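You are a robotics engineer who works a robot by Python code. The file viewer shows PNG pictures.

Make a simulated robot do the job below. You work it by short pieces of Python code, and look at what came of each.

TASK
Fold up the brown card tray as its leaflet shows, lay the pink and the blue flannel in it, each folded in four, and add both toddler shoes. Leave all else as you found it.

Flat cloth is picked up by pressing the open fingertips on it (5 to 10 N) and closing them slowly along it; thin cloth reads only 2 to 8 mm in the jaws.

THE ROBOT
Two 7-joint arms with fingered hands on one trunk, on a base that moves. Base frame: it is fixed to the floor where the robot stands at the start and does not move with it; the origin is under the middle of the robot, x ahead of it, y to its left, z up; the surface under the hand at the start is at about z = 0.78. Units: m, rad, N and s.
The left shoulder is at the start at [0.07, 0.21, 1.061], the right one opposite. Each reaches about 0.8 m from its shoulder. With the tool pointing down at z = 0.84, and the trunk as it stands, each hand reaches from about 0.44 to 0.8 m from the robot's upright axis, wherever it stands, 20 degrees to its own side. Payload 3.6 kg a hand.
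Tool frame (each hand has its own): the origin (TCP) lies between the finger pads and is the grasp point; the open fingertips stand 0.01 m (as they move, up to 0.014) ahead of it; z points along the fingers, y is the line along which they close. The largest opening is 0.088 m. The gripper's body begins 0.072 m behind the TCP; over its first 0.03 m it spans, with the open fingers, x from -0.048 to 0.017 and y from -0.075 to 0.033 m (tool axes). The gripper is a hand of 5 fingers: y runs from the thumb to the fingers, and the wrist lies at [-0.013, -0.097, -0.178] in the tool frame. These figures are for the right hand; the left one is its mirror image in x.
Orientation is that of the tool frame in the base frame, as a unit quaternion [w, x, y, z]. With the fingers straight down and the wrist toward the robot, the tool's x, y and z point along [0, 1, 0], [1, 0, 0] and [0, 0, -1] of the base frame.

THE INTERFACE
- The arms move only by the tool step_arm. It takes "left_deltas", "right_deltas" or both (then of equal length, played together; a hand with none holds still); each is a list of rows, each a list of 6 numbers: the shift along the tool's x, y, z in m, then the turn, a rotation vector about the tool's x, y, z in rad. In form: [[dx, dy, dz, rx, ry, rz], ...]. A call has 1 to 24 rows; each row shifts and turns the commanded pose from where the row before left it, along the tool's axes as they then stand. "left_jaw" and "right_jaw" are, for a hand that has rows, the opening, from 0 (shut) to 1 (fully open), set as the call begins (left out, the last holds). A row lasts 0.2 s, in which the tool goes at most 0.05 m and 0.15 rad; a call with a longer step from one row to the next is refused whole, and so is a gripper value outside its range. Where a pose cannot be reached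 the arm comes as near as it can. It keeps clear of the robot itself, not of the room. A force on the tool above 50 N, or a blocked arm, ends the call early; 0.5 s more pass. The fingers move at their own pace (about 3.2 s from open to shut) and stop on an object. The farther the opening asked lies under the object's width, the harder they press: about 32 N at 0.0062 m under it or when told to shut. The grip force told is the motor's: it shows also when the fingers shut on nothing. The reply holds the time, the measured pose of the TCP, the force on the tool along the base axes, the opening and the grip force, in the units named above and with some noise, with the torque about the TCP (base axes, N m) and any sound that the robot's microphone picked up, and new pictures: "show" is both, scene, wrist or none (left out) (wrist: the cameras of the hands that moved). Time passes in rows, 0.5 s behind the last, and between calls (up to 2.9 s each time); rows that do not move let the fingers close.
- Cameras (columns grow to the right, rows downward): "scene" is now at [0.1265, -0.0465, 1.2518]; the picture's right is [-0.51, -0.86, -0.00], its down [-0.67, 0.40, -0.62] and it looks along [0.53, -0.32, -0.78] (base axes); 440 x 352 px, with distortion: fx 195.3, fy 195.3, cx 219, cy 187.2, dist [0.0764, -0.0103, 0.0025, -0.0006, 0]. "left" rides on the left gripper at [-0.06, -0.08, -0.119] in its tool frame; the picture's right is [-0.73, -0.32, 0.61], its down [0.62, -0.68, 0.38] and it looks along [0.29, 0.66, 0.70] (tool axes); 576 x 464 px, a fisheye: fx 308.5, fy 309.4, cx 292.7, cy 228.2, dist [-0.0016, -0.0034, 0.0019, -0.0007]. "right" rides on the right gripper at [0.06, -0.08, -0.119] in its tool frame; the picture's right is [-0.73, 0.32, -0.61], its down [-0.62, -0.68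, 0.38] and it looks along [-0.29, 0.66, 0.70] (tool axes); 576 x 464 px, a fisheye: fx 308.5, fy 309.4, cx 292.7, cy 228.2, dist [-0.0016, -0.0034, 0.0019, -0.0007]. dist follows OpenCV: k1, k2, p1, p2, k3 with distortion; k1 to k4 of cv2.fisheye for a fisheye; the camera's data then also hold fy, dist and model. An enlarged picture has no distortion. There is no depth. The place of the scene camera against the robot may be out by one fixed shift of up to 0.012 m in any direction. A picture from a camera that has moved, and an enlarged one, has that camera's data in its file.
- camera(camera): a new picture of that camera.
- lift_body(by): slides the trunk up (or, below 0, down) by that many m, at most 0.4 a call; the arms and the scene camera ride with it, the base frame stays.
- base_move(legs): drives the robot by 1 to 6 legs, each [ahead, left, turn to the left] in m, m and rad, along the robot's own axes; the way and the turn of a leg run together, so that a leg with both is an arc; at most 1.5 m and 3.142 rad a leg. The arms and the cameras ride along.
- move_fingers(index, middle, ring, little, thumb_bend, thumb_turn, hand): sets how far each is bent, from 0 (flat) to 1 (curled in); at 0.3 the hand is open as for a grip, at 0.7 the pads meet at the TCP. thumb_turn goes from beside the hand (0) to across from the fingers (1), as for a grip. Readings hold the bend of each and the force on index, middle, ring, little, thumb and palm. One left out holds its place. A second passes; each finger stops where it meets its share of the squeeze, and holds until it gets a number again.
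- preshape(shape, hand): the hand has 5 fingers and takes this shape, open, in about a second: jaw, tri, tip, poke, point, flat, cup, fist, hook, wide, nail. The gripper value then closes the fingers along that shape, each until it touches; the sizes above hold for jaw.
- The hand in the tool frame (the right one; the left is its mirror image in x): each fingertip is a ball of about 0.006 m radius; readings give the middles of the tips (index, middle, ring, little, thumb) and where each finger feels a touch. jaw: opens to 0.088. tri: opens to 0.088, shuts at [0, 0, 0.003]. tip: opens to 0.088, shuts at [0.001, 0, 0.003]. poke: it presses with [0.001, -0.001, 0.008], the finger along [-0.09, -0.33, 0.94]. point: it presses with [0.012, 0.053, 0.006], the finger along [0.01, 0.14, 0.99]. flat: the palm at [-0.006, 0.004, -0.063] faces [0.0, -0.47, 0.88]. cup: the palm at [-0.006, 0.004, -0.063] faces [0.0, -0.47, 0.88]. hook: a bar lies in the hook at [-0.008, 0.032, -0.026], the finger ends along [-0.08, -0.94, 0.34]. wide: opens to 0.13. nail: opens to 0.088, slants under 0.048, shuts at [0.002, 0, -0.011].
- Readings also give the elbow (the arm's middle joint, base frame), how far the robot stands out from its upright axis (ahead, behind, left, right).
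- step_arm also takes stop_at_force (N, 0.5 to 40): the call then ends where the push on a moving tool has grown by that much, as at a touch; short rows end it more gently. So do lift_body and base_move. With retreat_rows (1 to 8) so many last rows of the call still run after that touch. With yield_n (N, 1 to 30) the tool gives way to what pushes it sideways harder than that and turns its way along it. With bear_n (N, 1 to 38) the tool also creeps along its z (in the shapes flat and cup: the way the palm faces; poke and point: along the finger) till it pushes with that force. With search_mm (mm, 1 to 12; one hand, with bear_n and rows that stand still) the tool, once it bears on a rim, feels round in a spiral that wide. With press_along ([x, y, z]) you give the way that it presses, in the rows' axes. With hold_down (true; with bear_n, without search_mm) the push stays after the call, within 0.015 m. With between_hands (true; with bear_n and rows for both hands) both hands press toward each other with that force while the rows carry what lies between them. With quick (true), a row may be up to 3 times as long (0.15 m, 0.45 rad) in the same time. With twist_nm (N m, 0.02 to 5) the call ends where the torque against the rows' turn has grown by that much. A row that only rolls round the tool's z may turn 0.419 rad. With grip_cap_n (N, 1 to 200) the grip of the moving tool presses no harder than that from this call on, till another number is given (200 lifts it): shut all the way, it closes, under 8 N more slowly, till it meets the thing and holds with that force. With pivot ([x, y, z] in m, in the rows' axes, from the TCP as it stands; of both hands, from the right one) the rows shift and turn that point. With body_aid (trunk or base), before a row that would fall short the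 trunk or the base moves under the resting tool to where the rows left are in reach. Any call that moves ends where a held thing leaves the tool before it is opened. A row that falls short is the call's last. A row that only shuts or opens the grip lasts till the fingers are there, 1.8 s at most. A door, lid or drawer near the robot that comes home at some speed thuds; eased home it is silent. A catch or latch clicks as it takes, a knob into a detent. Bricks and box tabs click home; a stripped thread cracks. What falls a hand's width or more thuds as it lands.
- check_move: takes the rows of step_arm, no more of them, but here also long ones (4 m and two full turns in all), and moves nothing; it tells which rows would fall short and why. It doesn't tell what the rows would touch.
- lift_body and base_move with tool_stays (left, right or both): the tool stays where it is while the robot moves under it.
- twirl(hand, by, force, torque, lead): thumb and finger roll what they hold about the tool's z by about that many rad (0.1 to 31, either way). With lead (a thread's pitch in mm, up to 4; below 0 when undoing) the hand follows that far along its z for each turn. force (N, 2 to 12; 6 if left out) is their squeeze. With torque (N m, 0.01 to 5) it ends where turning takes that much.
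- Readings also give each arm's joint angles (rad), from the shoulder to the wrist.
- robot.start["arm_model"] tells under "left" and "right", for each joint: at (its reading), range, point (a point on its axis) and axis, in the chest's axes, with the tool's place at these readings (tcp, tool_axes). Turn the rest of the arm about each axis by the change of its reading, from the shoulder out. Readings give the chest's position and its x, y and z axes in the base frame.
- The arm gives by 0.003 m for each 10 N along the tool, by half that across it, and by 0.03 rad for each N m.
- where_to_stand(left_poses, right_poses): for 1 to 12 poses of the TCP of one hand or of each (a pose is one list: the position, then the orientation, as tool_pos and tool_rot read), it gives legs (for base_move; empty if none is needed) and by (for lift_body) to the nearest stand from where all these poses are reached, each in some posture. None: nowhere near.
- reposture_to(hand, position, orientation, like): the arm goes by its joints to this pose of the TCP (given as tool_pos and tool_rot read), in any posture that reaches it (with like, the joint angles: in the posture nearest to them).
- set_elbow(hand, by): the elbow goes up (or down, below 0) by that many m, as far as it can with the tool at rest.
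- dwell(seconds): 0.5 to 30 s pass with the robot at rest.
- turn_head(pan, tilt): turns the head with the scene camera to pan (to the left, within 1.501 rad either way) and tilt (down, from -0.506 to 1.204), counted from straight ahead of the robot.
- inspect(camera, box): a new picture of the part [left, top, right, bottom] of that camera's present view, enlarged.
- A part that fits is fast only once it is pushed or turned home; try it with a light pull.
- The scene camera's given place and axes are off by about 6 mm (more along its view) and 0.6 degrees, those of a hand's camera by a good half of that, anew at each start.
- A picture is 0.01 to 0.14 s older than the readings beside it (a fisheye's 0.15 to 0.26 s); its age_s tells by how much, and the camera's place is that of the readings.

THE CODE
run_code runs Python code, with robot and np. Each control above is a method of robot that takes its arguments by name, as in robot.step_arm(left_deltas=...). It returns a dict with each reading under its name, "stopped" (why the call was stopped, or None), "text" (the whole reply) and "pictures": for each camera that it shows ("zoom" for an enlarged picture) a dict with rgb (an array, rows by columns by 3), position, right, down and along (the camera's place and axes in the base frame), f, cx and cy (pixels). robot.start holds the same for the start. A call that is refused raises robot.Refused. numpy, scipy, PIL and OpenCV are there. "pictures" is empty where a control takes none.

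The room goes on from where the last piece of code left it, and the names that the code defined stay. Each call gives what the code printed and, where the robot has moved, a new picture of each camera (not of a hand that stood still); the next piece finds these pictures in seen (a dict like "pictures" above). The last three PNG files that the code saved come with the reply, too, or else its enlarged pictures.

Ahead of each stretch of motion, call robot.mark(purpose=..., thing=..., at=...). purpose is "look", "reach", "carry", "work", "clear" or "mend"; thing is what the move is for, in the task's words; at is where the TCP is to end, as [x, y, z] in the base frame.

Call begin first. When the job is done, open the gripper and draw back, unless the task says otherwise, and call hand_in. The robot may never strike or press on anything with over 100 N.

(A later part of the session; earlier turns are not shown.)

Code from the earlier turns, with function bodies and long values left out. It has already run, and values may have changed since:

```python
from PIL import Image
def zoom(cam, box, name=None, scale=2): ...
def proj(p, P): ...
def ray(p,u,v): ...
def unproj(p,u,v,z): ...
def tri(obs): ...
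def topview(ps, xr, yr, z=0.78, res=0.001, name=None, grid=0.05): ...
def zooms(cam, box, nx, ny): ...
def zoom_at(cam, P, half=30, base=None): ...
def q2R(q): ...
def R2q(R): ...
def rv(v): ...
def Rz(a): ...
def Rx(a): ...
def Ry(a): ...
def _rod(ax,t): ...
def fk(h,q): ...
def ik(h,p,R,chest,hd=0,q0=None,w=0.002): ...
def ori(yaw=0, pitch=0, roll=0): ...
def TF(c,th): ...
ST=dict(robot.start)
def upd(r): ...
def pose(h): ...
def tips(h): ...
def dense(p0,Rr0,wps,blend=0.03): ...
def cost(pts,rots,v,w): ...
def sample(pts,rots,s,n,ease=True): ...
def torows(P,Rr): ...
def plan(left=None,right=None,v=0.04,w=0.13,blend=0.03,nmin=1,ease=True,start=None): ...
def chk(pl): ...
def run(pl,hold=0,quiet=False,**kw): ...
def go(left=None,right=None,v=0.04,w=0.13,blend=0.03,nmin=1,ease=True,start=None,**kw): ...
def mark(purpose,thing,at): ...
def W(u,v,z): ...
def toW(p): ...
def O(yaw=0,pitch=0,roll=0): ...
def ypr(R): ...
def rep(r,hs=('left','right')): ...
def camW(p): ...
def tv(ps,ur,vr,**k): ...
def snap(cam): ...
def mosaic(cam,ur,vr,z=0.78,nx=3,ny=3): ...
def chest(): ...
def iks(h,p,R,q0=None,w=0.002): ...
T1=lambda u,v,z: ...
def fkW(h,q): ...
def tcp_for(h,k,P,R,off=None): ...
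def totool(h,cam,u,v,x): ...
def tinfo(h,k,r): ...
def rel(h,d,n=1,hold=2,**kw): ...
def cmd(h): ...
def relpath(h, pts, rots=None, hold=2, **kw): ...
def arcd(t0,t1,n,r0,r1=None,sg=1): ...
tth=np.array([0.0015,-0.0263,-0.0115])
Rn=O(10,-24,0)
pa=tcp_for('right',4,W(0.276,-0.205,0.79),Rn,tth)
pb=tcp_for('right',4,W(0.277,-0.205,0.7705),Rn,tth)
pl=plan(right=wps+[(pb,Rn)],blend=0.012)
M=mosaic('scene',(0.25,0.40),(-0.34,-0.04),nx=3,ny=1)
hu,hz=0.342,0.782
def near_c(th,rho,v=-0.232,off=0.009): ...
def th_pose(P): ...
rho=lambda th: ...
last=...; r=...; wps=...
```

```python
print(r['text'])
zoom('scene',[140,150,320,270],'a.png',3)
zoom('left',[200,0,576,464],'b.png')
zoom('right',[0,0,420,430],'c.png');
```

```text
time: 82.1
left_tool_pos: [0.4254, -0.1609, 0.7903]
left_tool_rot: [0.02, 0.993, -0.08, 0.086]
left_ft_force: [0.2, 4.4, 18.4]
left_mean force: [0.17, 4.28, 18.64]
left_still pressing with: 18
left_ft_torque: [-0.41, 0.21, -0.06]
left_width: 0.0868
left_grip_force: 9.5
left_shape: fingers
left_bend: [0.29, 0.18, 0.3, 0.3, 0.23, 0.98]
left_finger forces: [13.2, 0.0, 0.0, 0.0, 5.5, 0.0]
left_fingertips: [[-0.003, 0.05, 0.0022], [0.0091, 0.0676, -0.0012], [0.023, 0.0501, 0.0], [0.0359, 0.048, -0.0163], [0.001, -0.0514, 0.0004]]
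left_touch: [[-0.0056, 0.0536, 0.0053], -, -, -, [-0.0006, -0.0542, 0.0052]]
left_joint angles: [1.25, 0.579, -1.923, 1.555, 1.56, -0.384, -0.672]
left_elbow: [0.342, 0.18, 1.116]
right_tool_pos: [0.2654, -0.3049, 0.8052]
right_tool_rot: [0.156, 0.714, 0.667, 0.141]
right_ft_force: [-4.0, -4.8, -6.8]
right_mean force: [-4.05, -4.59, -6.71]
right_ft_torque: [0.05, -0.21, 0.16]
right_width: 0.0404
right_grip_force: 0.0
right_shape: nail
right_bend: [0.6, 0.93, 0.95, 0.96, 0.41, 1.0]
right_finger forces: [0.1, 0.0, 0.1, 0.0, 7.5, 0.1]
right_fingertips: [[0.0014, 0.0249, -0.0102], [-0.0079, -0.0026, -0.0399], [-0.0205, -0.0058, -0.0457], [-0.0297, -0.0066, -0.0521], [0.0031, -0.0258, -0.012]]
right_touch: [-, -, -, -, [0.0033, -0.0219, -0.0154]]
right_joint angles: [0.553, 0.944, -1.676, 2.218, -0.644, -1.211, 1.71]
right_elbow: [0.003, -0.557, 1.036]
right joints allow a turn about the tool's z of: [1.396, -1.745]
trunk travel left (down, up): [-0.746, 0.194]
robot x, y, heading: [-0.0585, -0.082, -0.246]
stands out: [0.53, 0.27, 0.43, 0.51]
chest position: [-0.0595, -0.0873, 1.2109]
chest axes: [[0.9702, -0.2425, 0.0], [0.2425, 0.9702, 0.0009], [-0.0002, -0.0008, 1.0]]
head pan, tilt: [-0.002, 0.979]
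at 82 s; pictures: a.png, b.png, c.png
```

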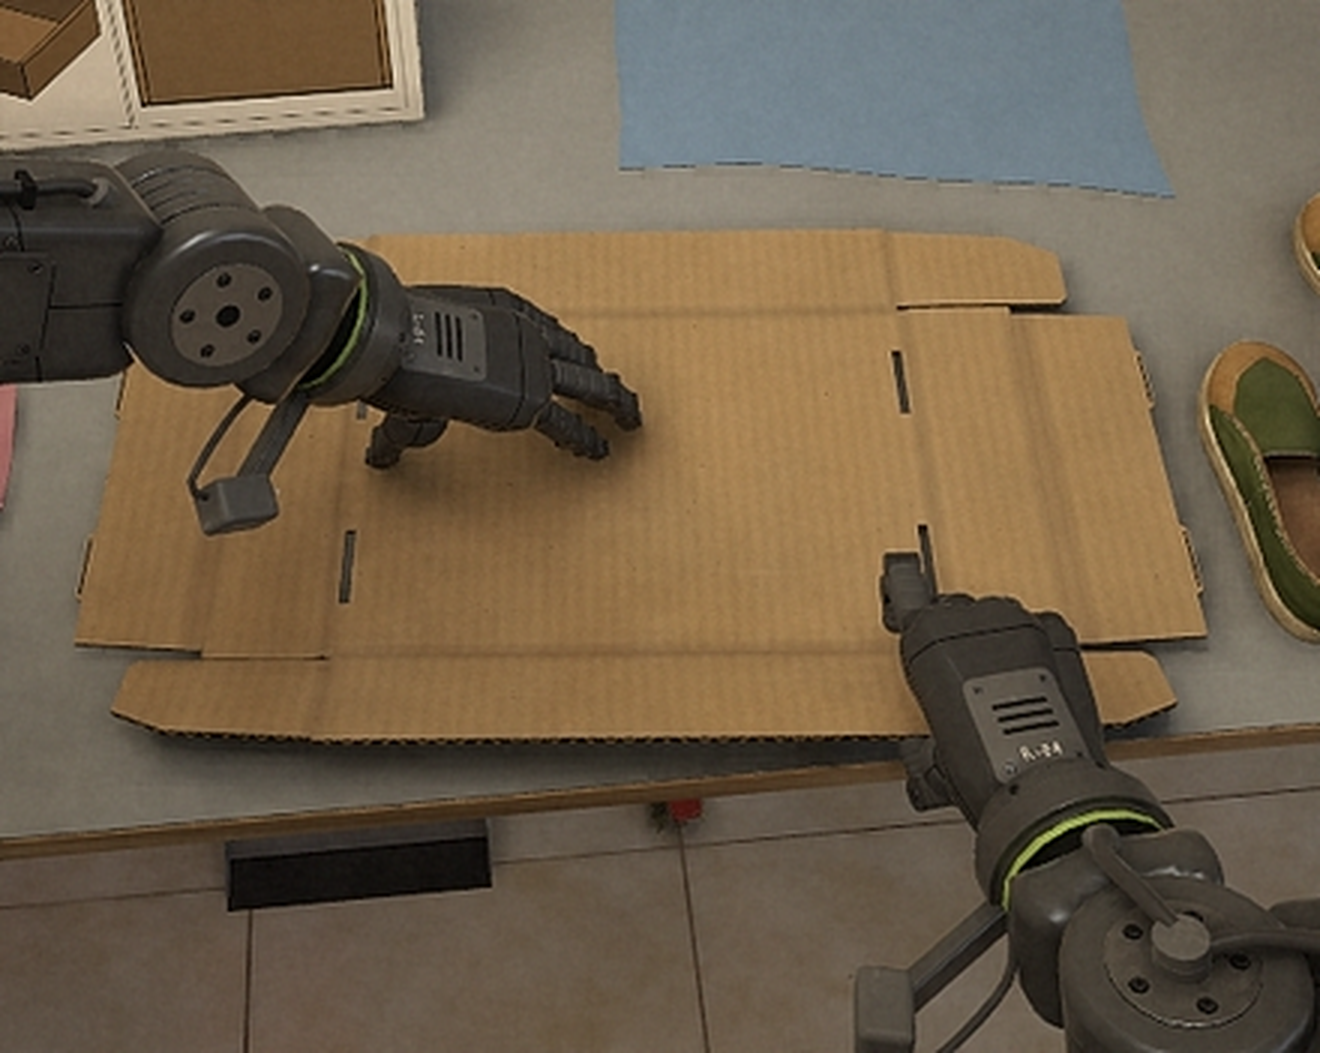

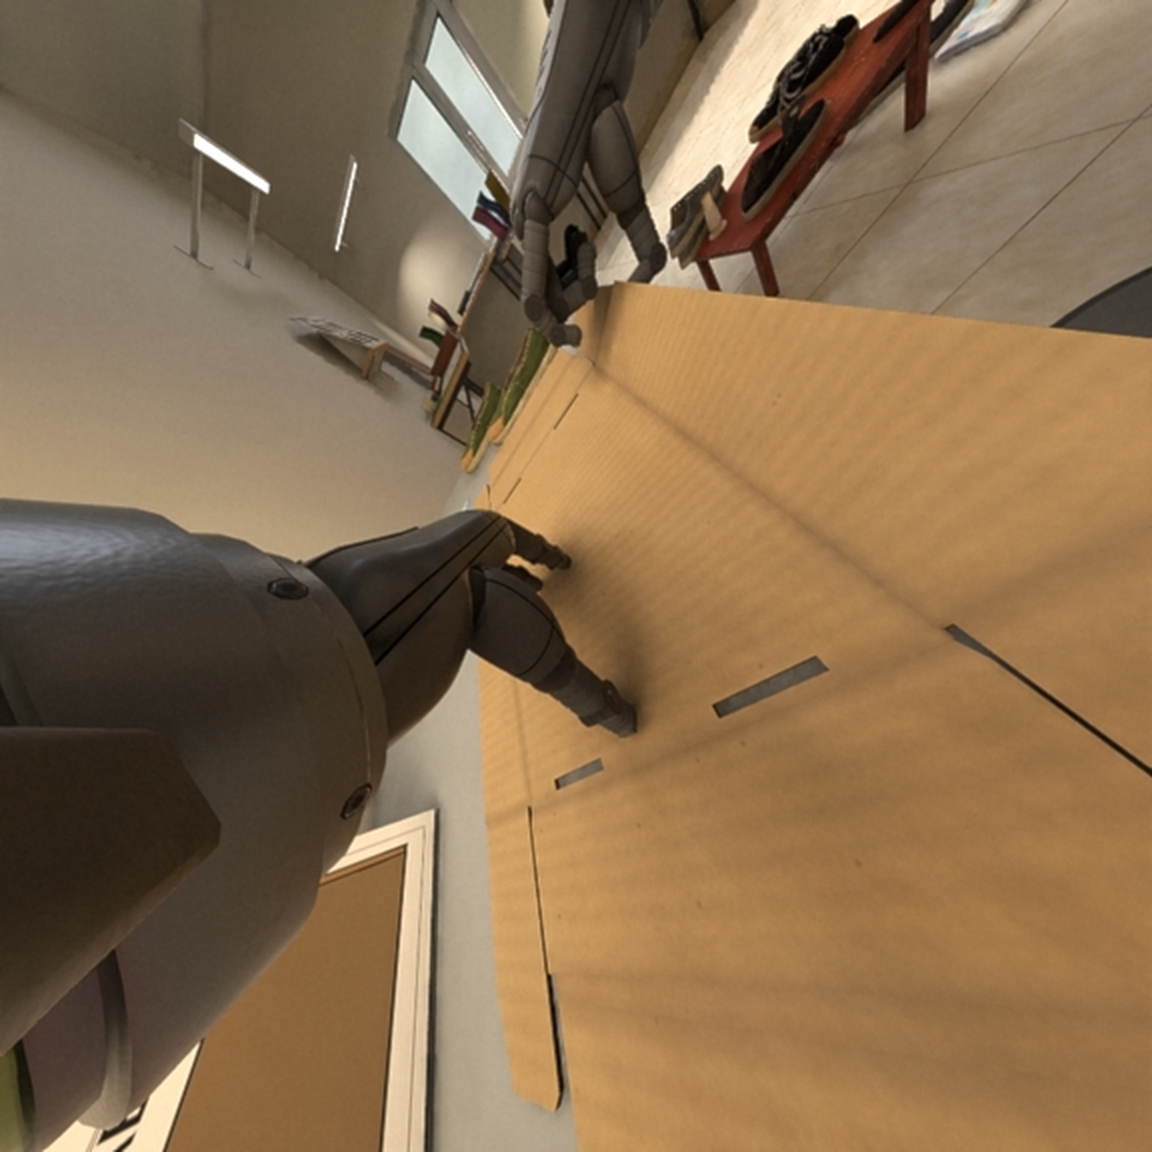

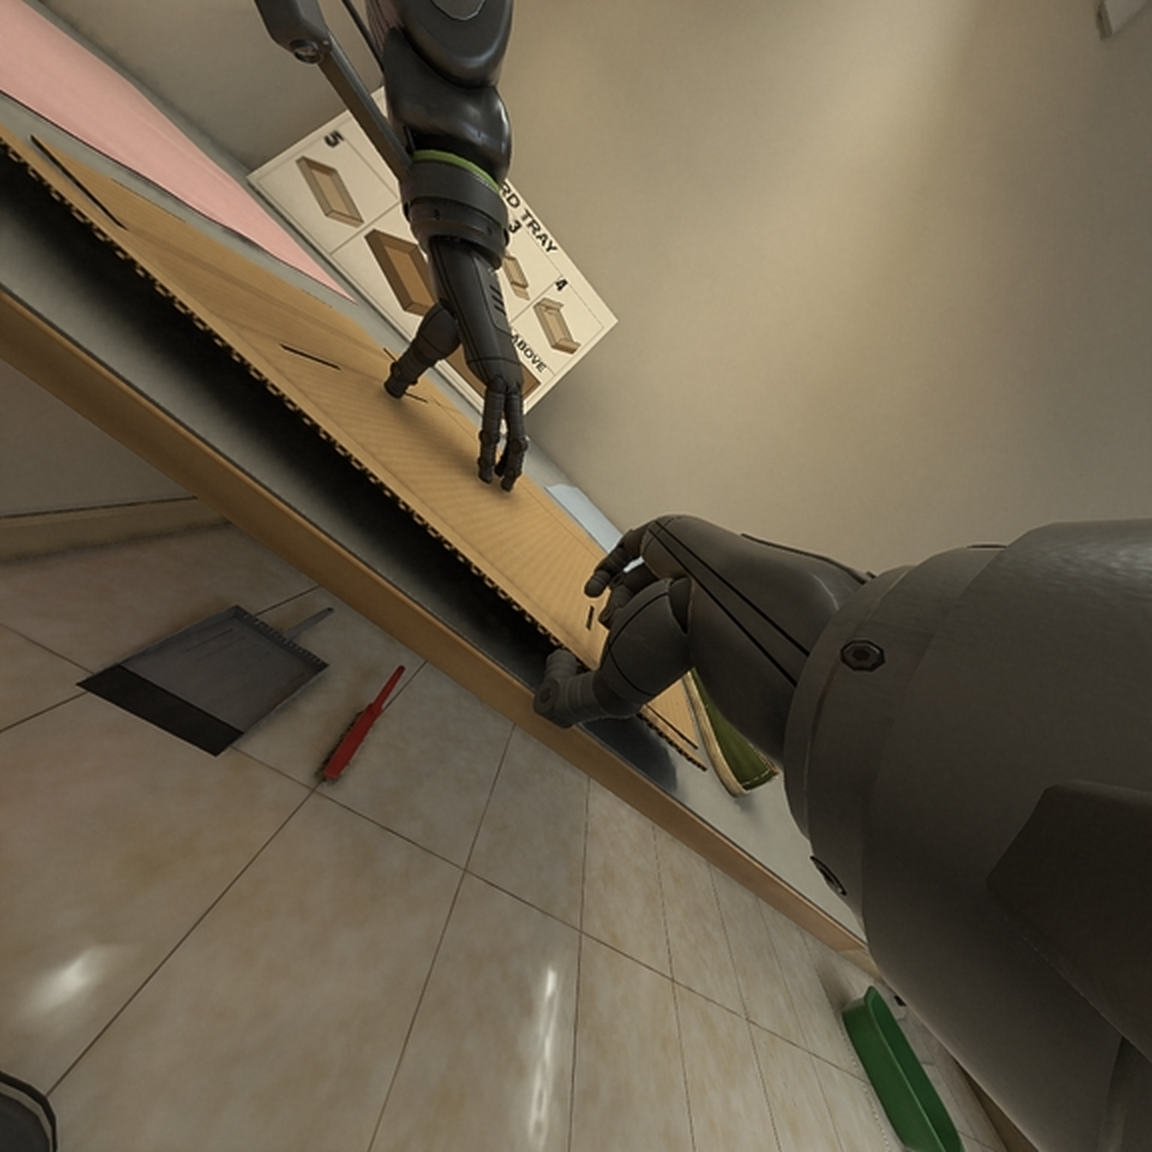

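```python
p,R=pose('left')
r=run({'left':[[0.]*6]*5},bear_n=28,press_along=[float(x) for x in R.T@[0,0,-1]],hold_down=True); print(r['left_bend'],r['left_fingertips'],r['right_ft_force'])
hu=0.348
for a,b in ((45,70),(70,95)):
    wps=[th_pose(near_c(t,rho(t),v=-0.234)) for t in np.linspace(a,b,6)[1:]]
    r=go(right=wps,v=0.006,blend=0,ease=False,hold=2,start={'right':last}); last=wps[-1]; tinfo('right',4,r); print(r['left_ft_force'],r['left_tool_pos'])
    if r['stopped']: break
zoom('scene',[140,150,320,270],'a.png',3)
zoom('left',[200,0,576,464],'b.png');
```

```text
t 83.5 stopped: None
  left W [ 0.4514 -0.0517  0.7889] ypr [-85.1, -1.1, 10.1] F [-2.3  2.  27.1] w 0.0869 g 12.9 ff [14.0, 0.0, 0.0, 0.0, 12.7, 0.0]
  >> left joints allow a turn about the tool's z of: [2.618, 0.0]
[0.29, 0.18, 0.3, 0.3, 0.22, 0.98] [[-0.003, 0.05, 0.0022], [0.0091, 0.0676, -0.0012], [0.023, 0.0501, 0.0], [0.0359, 0.048, -0.0163], [0.0016, -0.0524, 0.0009]] [-1.4, -3.0, -7.3]
t 85.1 stopped: None
  right W [ 0.3518 -0.232   0.8185] ypr [10.3, -24.3, -0.3] F [-4.8 -3.7 -4.8] w 0.0406 g 0.0 ff [0.0, 0.0, 0.1, 0.0, 6.7, 0.1]
  >> right joints allow a turn about the tool's z of: [1.222, -1.571]
   tip [ 0.3219 -0.2336  0.8183] tool [ 0.0037 -0.0271 -0.0121] touch (array([ 0.3262, -0.2337,  0.8214]), array([ 4.3, -0.1,  3.1])) meanF [-4.56 -3.7  -4.94]
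[0.1, -0.4, 26.5] [0.426, -0.1615, 0.7881]
t 86.5 stopped: None
  right W [ 0.3685 -0.2322  0.8246] ypr [10.3, -24.2, -0.3] F [-6.5 -3.8 -1.3] w 0.0406 g 0.0 ff [0.0, 0.0, 0.0, 0.0, 6.6, 0.0]
  >> right joints allow a turn about the tool's z of: [0.349, -1.571]
   tip [ 0.3381 -0.2324  0.8248] tool [ 0.0052 -0.0272 -0.0125] touch (array([ 0.3432, -0.2328,  0.824 ]), array([ 5. , -0.4, -0.9])) meanF [-6.56 -3.91 -1.73]
[1.3, -0.1, 26.9] [0.4269, -0.1612, 0.7878]
at 87 s; pictures: scene, right, a.png, b.png
```

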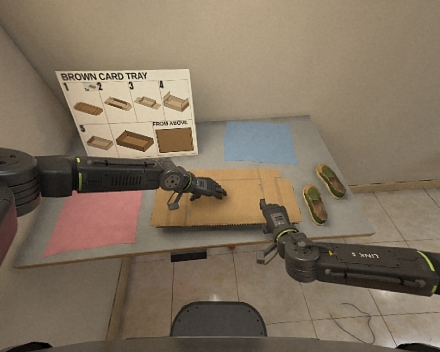

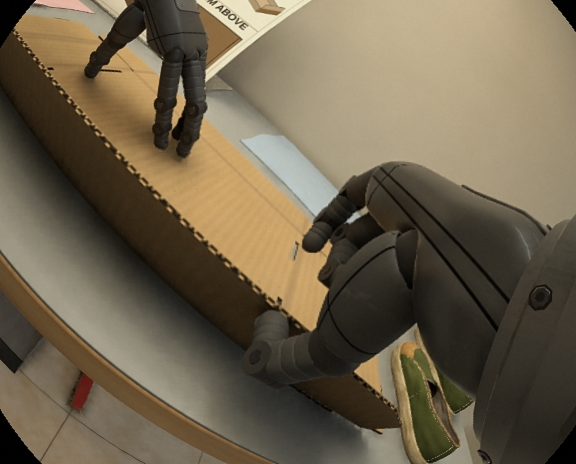

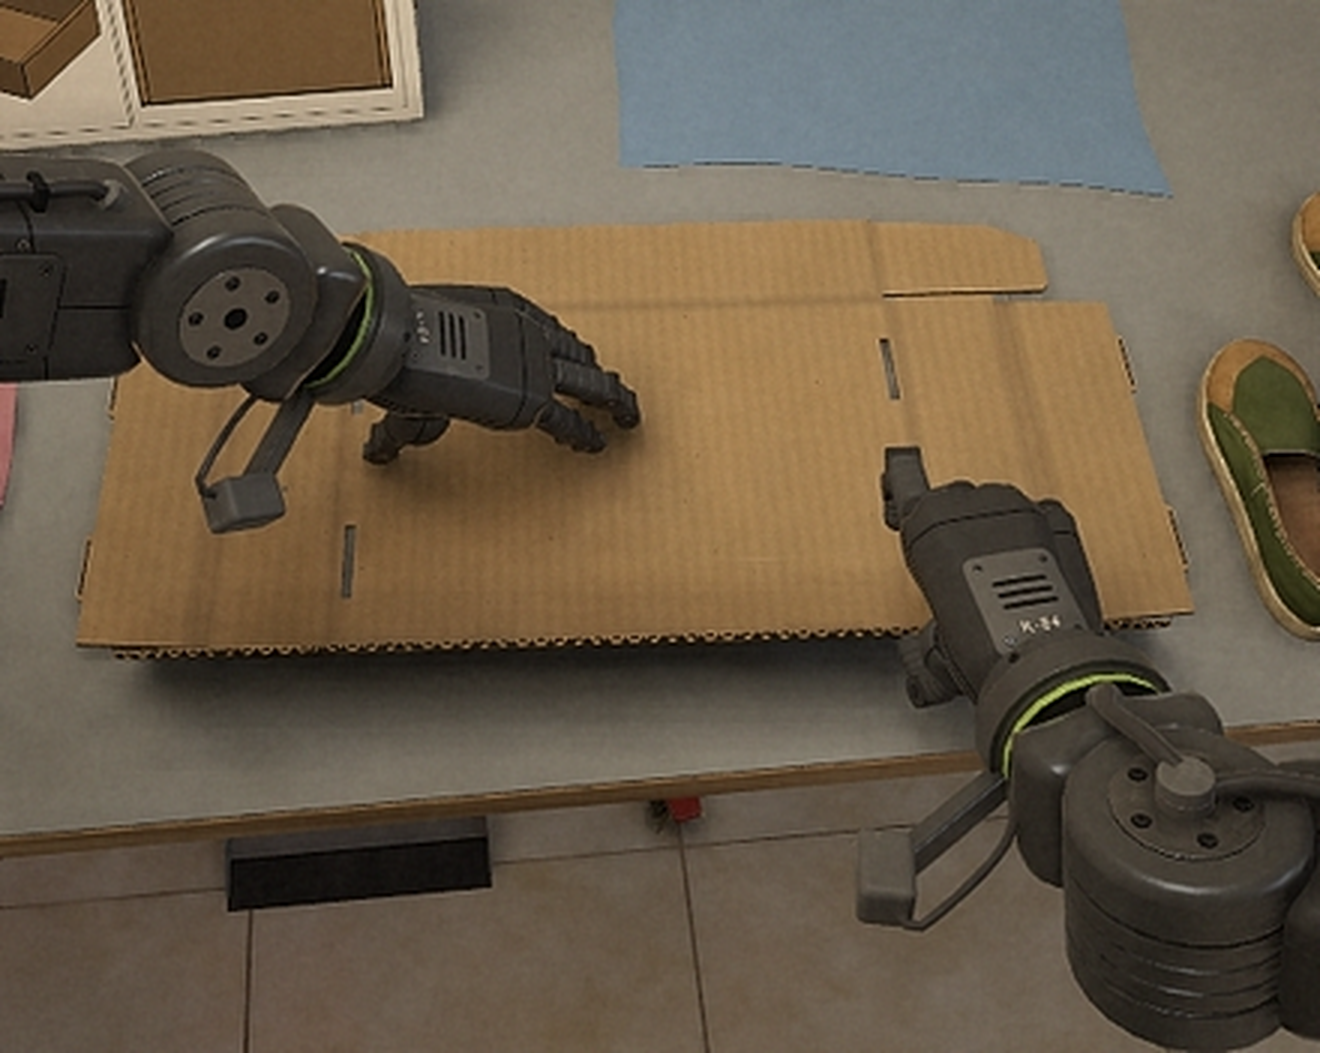

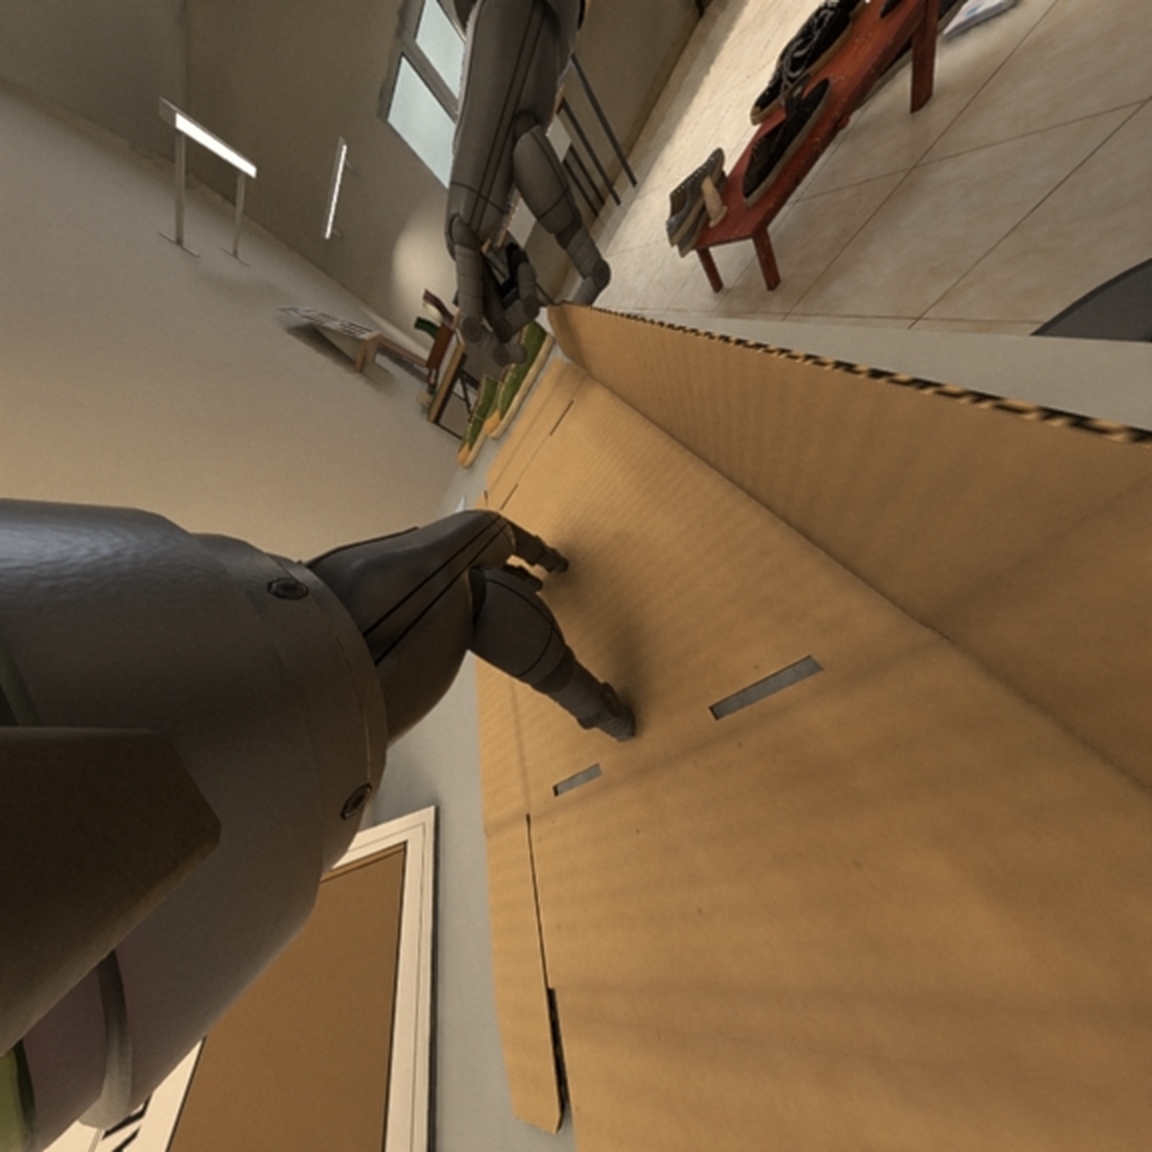

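```python
M=mosaic('scene',(0.27,0.62),(-0.42,0.16),nx=4,ny=2)
tv(M,(0.28,0.63),(-0.43,0.17),res=0.0004,name='a.png',z=0.7825,grid=0.02)
print(toW(M[0]['position']))
```

```text
[ 0.0926 -0.0998  1.3949]
at 87 s; pictures: a.png
```

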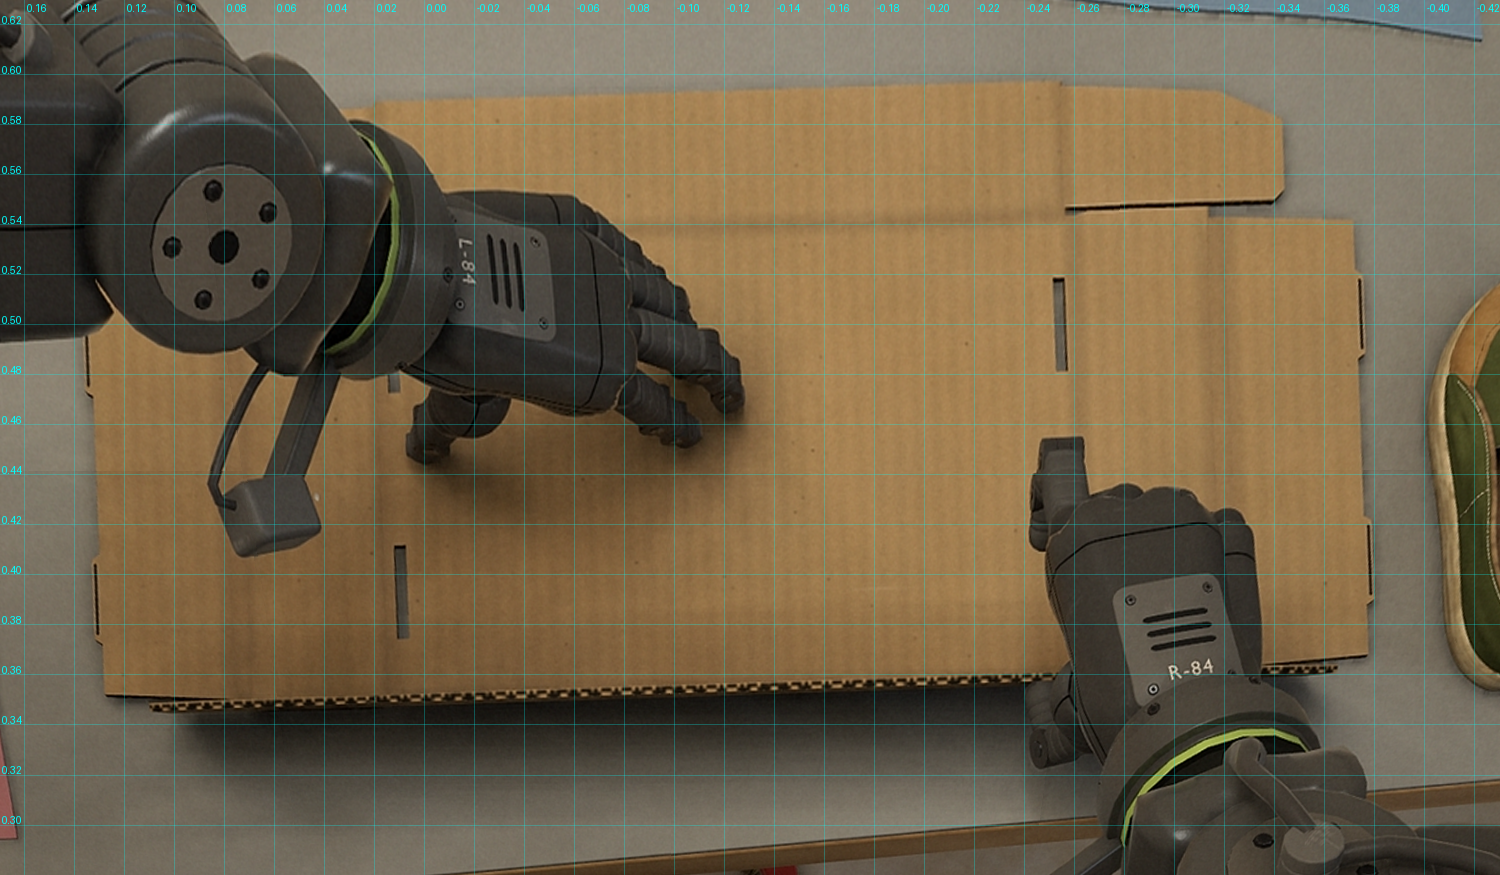

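```python
wps=[th_pose(W(0.360,-0.235,0.8245)),th_pose(W(0.3735,-0.236,0.8235))]
r=go(right=wps,v=0.008,blend=0.005,ease=False,hold=2,start={'right':last}); last=wps[-1]; tinfo('right',4,r)
Ma=mosaic('scene',(0.27,0.62),(-0.42,0.16),nx=4,ny=2)
tv(Ma,(0.30,0.56),(-0.43,0.17),res=0.0005,name='a.png',z=0.7825,grid=0.02)
wps=[th_pose(W(0.338,-0.236,0.826))]
r=go(right=wps,v=0.012,ease=False,hold=1,start={'right':last}); last=wps[-1]; tinfo('right',4,r)
Mb=mosaic('scene',(0.27,0.62),(-0.42,0.16),nx=4,ny=2)
tv(Mb,(0.30,0.56),(-0.43,0.17),res=0.0005,name='b.png',z=0.7825,grid=0.02)
```

```text
t 88.2 stopped: None
  right W [ 0.4    -0.2325  0.8249] ypr [10.2, -24.0, -0.1] F [-7.4 -0.4  2.3] w 0.0406 g 0.0 ff [0.0, 0.0, 0.1, 0.0, 6.9, 0.0]
  >> right joints allow a turn about the tool's z of: [1.222, -1.745]
   tip [ 0.3708 -0.2327  0.8253] tool [ 0.0049 -0.0261 -0.0121] touch (array([ 0.3777, -0.2335,  0.821 ]), array([ 6.9, -0.8, -4.4])) meanF [-7.36 -1.44  2.3 ]
t 89.6 stopped: None
  right W [ 0.3663 -0.2325  0.8261] ypr [10.2, -24.0, -0.3] F [0.5 0.  0.6] w 0.0397 g 0.0 ff [0.1, 0.0, 0.1, 0.1, 0.0, 0.0]
  >> right joints allow a turn about the tool's z of: [0.349, -1.571]
   tip [ 0.3382 -0.236   0.826 ] tool [ 0.0015 -0.0259 -0.0114] touch None meanF None
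at 90 s; pictures: scene, left, a.png, b.png
```

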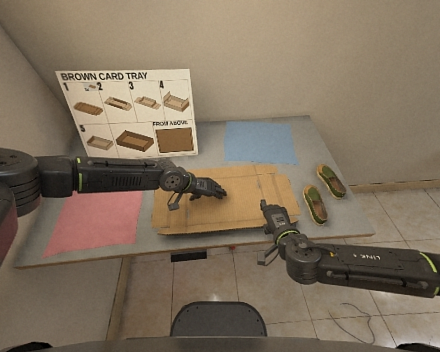

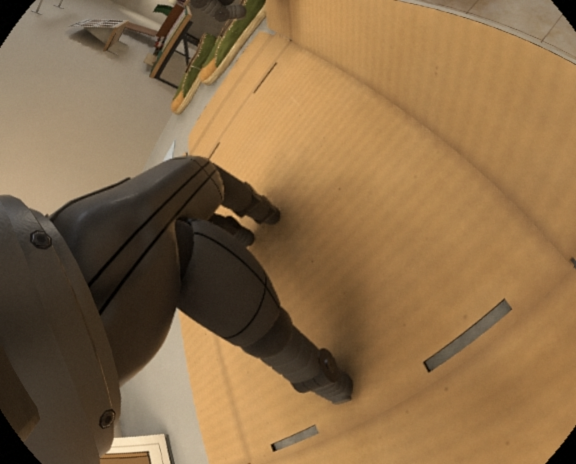

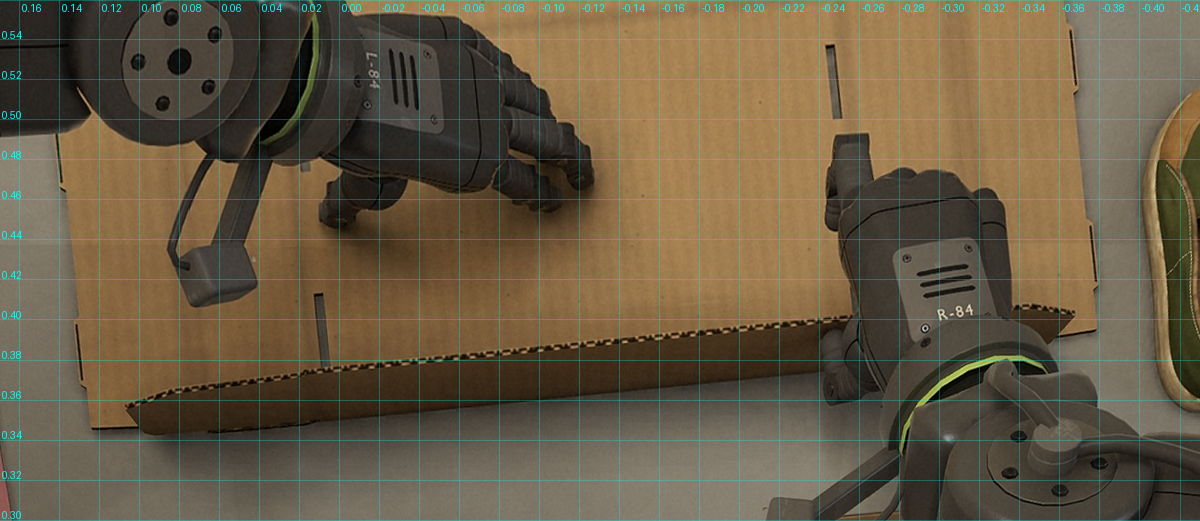

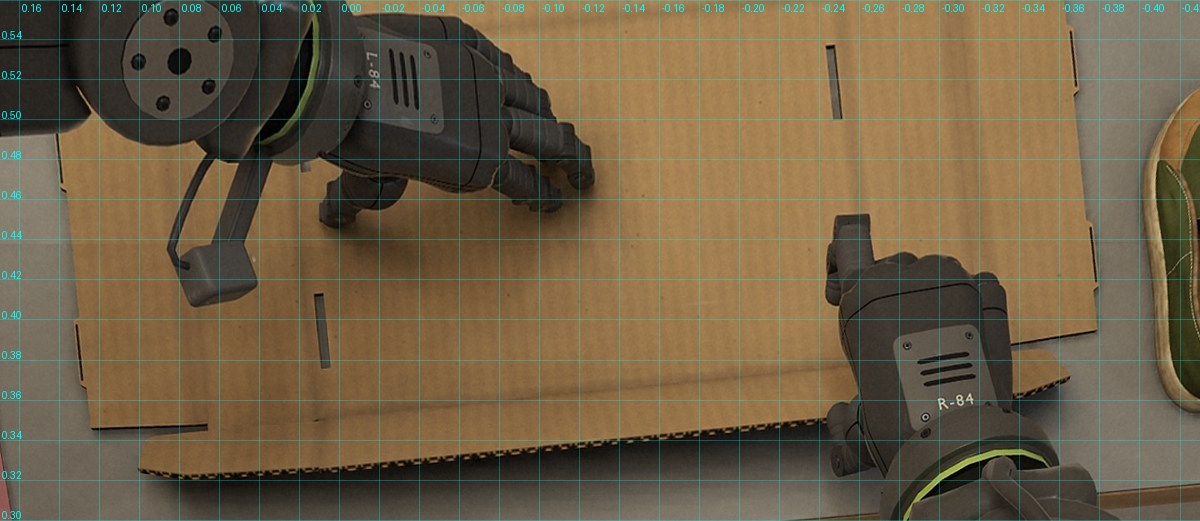

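```python
r=upd(robot.dwell(seconds=0.5)); rep(r); tinfo('right',4,r)
p=zoom_at('right',tips('right')[4],90); Image.fromarray(p['rgb']).resize((900,900)).save('a.png')
p=zoom_at('left',tips('right')[4],60); Image.fromarray(p['rgb']).resize((900,900)).save('b.png')
Mb=mosaic('scene',(0.27,0.62),(-0.42,0.16),nx=4,ny=2)
tv(Mb,(0.28,0.64),(-0.43,0.17),res=0.0005,name='c.png',z=0.7825,grid=0.02)
```

```text
t 90.1 stopped: None
  left W [ 0.4545 -0.051   0.7865] ypr [-84.5, -0.7, 10.4] F [ 2.3  0.3 28.5] w 0.0907 g 13.6 ff [12.7, 0.0, 0.0, 0.1, 14.9, 0.0]
  right W [ 0.3664 -0.2327  0.8262] ypr [10.2, -24.0, -0.3] F [ 0.6 -0.4  0.4] w 0.0394 g 0.0 ff [0.0, 0.0, 0.0, 0.1, 0.0, 0.0]
   tip [ 0.3383 -0.2363  0.8254] tool [ 0.0014 -0.0262 -0.0108] touch None meanF [ 0.54 -0.18  0.48]
at 90 s; pictures: scene, a.png, b.png, c.png
```

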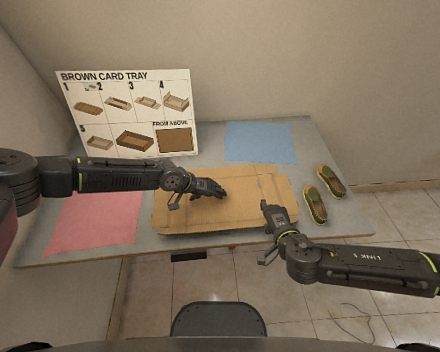

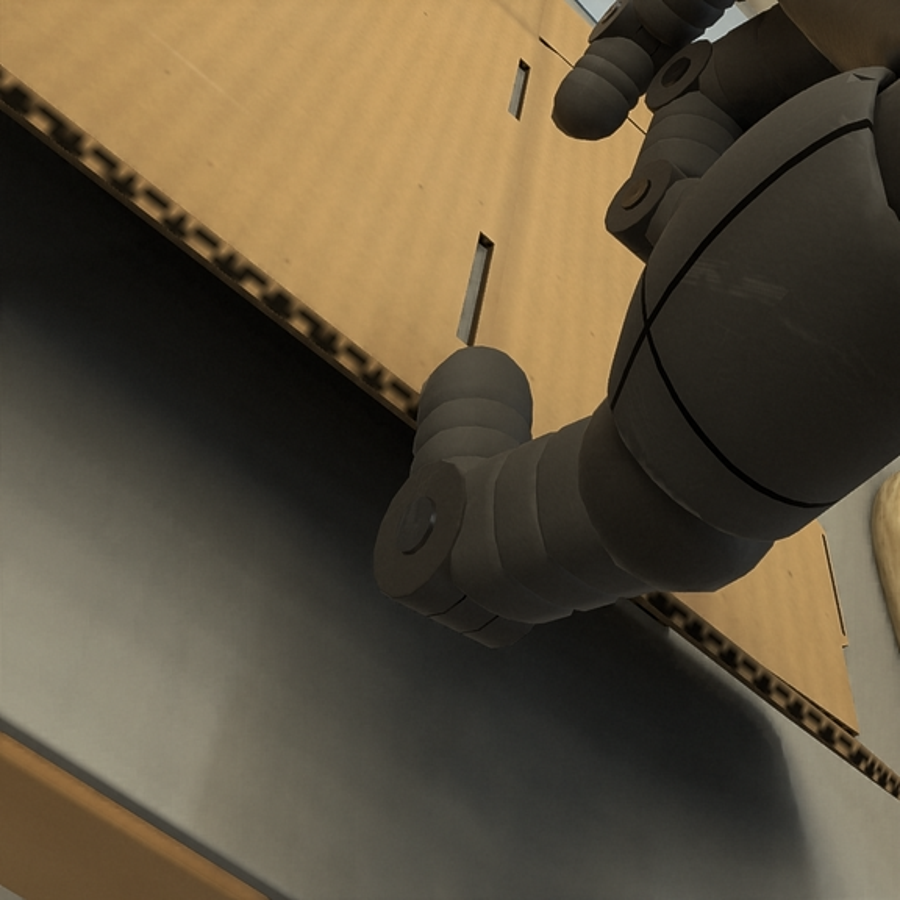

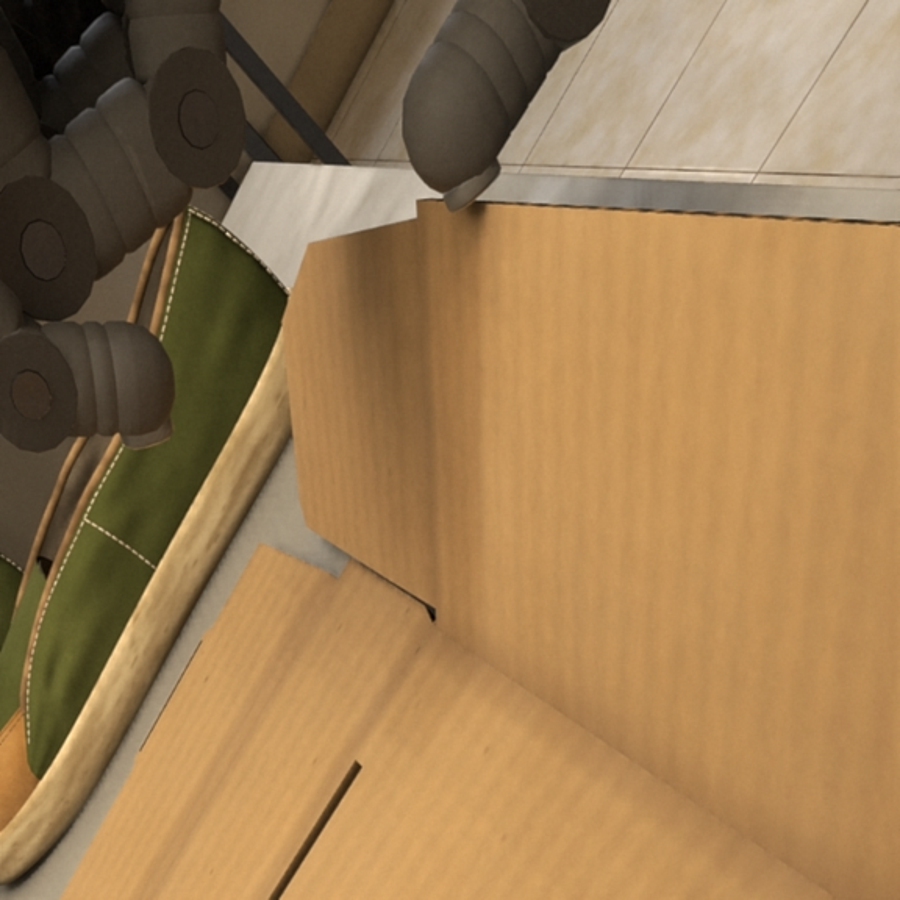

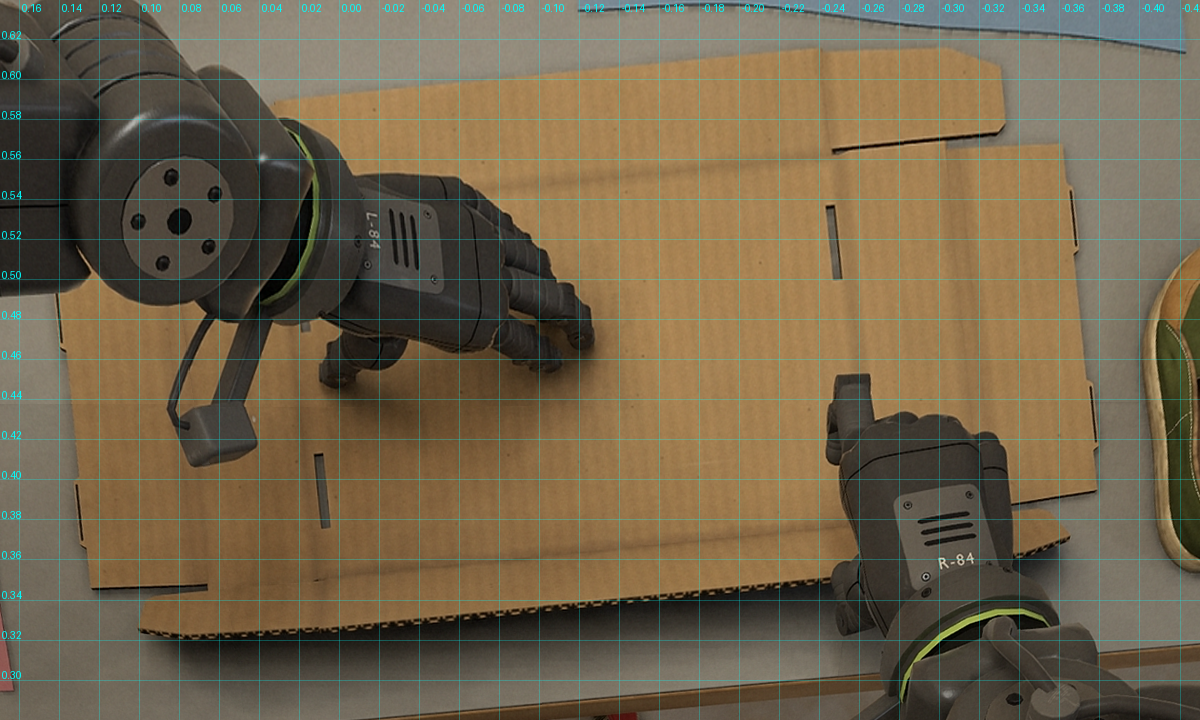

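```python
TR=dict(c=np.array([0.456,-0.119]),a=5.9)
def TP(u,v,z):
    d=Rz(TR['a'])@np.array([u,v,0]); return W(TR['c'][0]+d[0],TR['c'][1]+d[1],z)
def toT(p):
    w=toW(p)-np.array([TR['c'][0],TR['c'][1],0]); return w@Rz(TR['a'])
def TO(yaw=0,pitch=0,roll=0): return O(yaw+TR['a'],pitch,roll)
HW=0.0935
def near_c(th,rho,v,off=0.009):
    t=np.radians(th); return TP(-HW-rho*np.cos(t)-off*np.sin(t),v,hz+rho*np.sin(t)-off*np.cos(t))
Rn=TO(2,-22,0)
wps=[th_pose(TP(-0.150,-0.085,0.826)),th_pose(TP(-0.150,-0.05,0.808)),th_pose(near_c(40,0.046,-0.046))]
wps2=[th_pose(near_c(t,0.044,-0.046)) for t in np.linspace(50,150,11)]
pl=plan(right=wps,v=0.02,blend=0.004,ease=False); pl2=plan(right=wps2,v=0.008,blend=0,ease=False,start={'right':wps[-1]})
pl={'right':pl['right']+pl2['right']}; chk(pl)
mark('work','near long wall of the tray',wps2[-1][0])
r=run(pl,hold=4); tinfo('right',4,r); print(toT(tips('right')),r['left_ft_force'])
Ma=mosaic('scene',(0.27,0.62),(-0.42,0.16),nx=4,ny=2)
tv(Ma,(0.28,0.64),(-0.43,0.17),res=0.0005,name='a.png',z=0.7825,grid=0.02)
```

```text
16 rows; every row is in reach
right fingertips at the last pose, as now bent (base frame): [[0.395, -0.269, 0.83], [0.357, -0.274, 0.847], [0.351, -0.286, 0.851], [0.347, -0.295, 0.857], [0.348, -0.264, 0.811]]
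t 94.4 stopped: None
  right W [ 0.4261 -0.1677  0.8144] ypr [8.0, -21.9, 0.1] F [-10.2  -2.    6.6] w 0.0395 g 0.0 ff [0.0, 0.0, 0.0, 0.0, 11.6, 0.0]
  >> right joints allow a turn about the tool's z of: [1.047, -1.745]
   tip [ 0.3964 -0.1707  0.8163] tool [ 0.0012 -0.0269 -0.0129] touch (array([ 0.4035, -0.1733,  0.8111]), array([ 7.1, -2.6, -5.2])) meanF [-10.63  -2.3    5.79]
[[-0.0156 -0.0433  0.8332]
 [-0.0518 -0.054   0.8504]
 [-0.0565 -0.0668  0.8546]
 [-0.0593 -0.0761  0.8602]
 [-0.0646 -0.0453  0.8163]] [4.0, -0.7, 28.6]
at 94 s; pictures: scene, right, a.png
```

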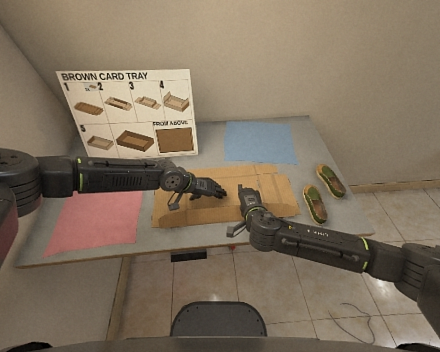

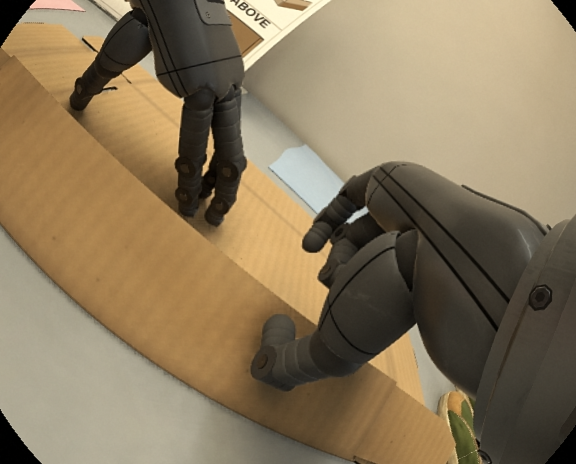

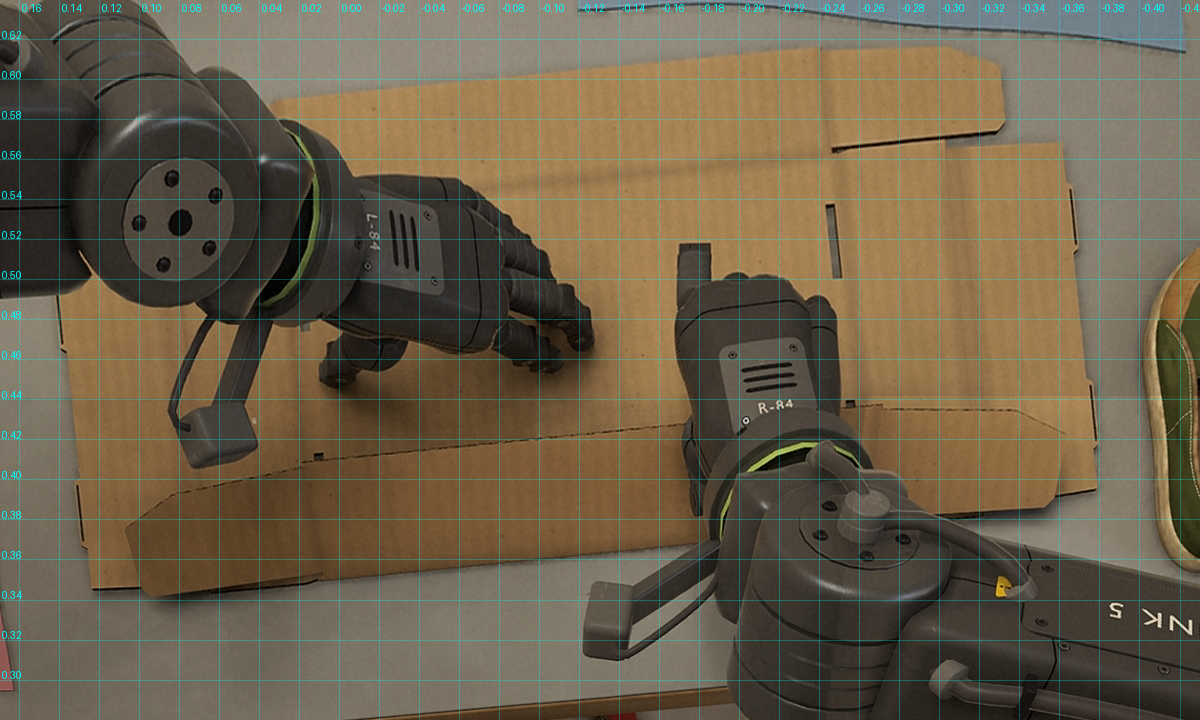

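```python
last=wps2[-1]
wps=[th_pose(near_c(t,0.044,-0.046)) for t in np.linspace(140,62,8)]
r=go(right=wps,v=0.014,blend=0,ease=False,hold=2,start={'right':last}); last=wps[-1]; tinfo('right',4,r); print(toT(tips('right'))[4])
Mb=mosaic('scene',(0.27,0.62),(-0.42,0.16),nx=4,ny=2)
tv(Mb,(0.28,0.64),(-0.43,0.17),res=0.0005,name='a.png',z=0.7825,grid=0.02)
zoom('left',[200,0,576,464],'b.png');
```

```text
t 96.1 stopped: None
  right W [ 0.368  -0.1742  0.8156] ypr [8.0, -22.2, 0.1] F [0.4 0.  0.6] w 0.0401 g 0.1 ff [0.1, 0.1, 0.0, 0.0, 0.1, 0.1]
  >> right joints allow a turn about the tool's z of: [1.047, -1.745]
   tip [ 0.3394 -0.1773  0.8169] tool [ 0.0009 -0.0261 -0.0121] touch None meanF [0.21 0.04 0.7 ]
[-0.122  -0.046   0.8169]
at 96 s; pictures: scene, right, a.png, b.png
```

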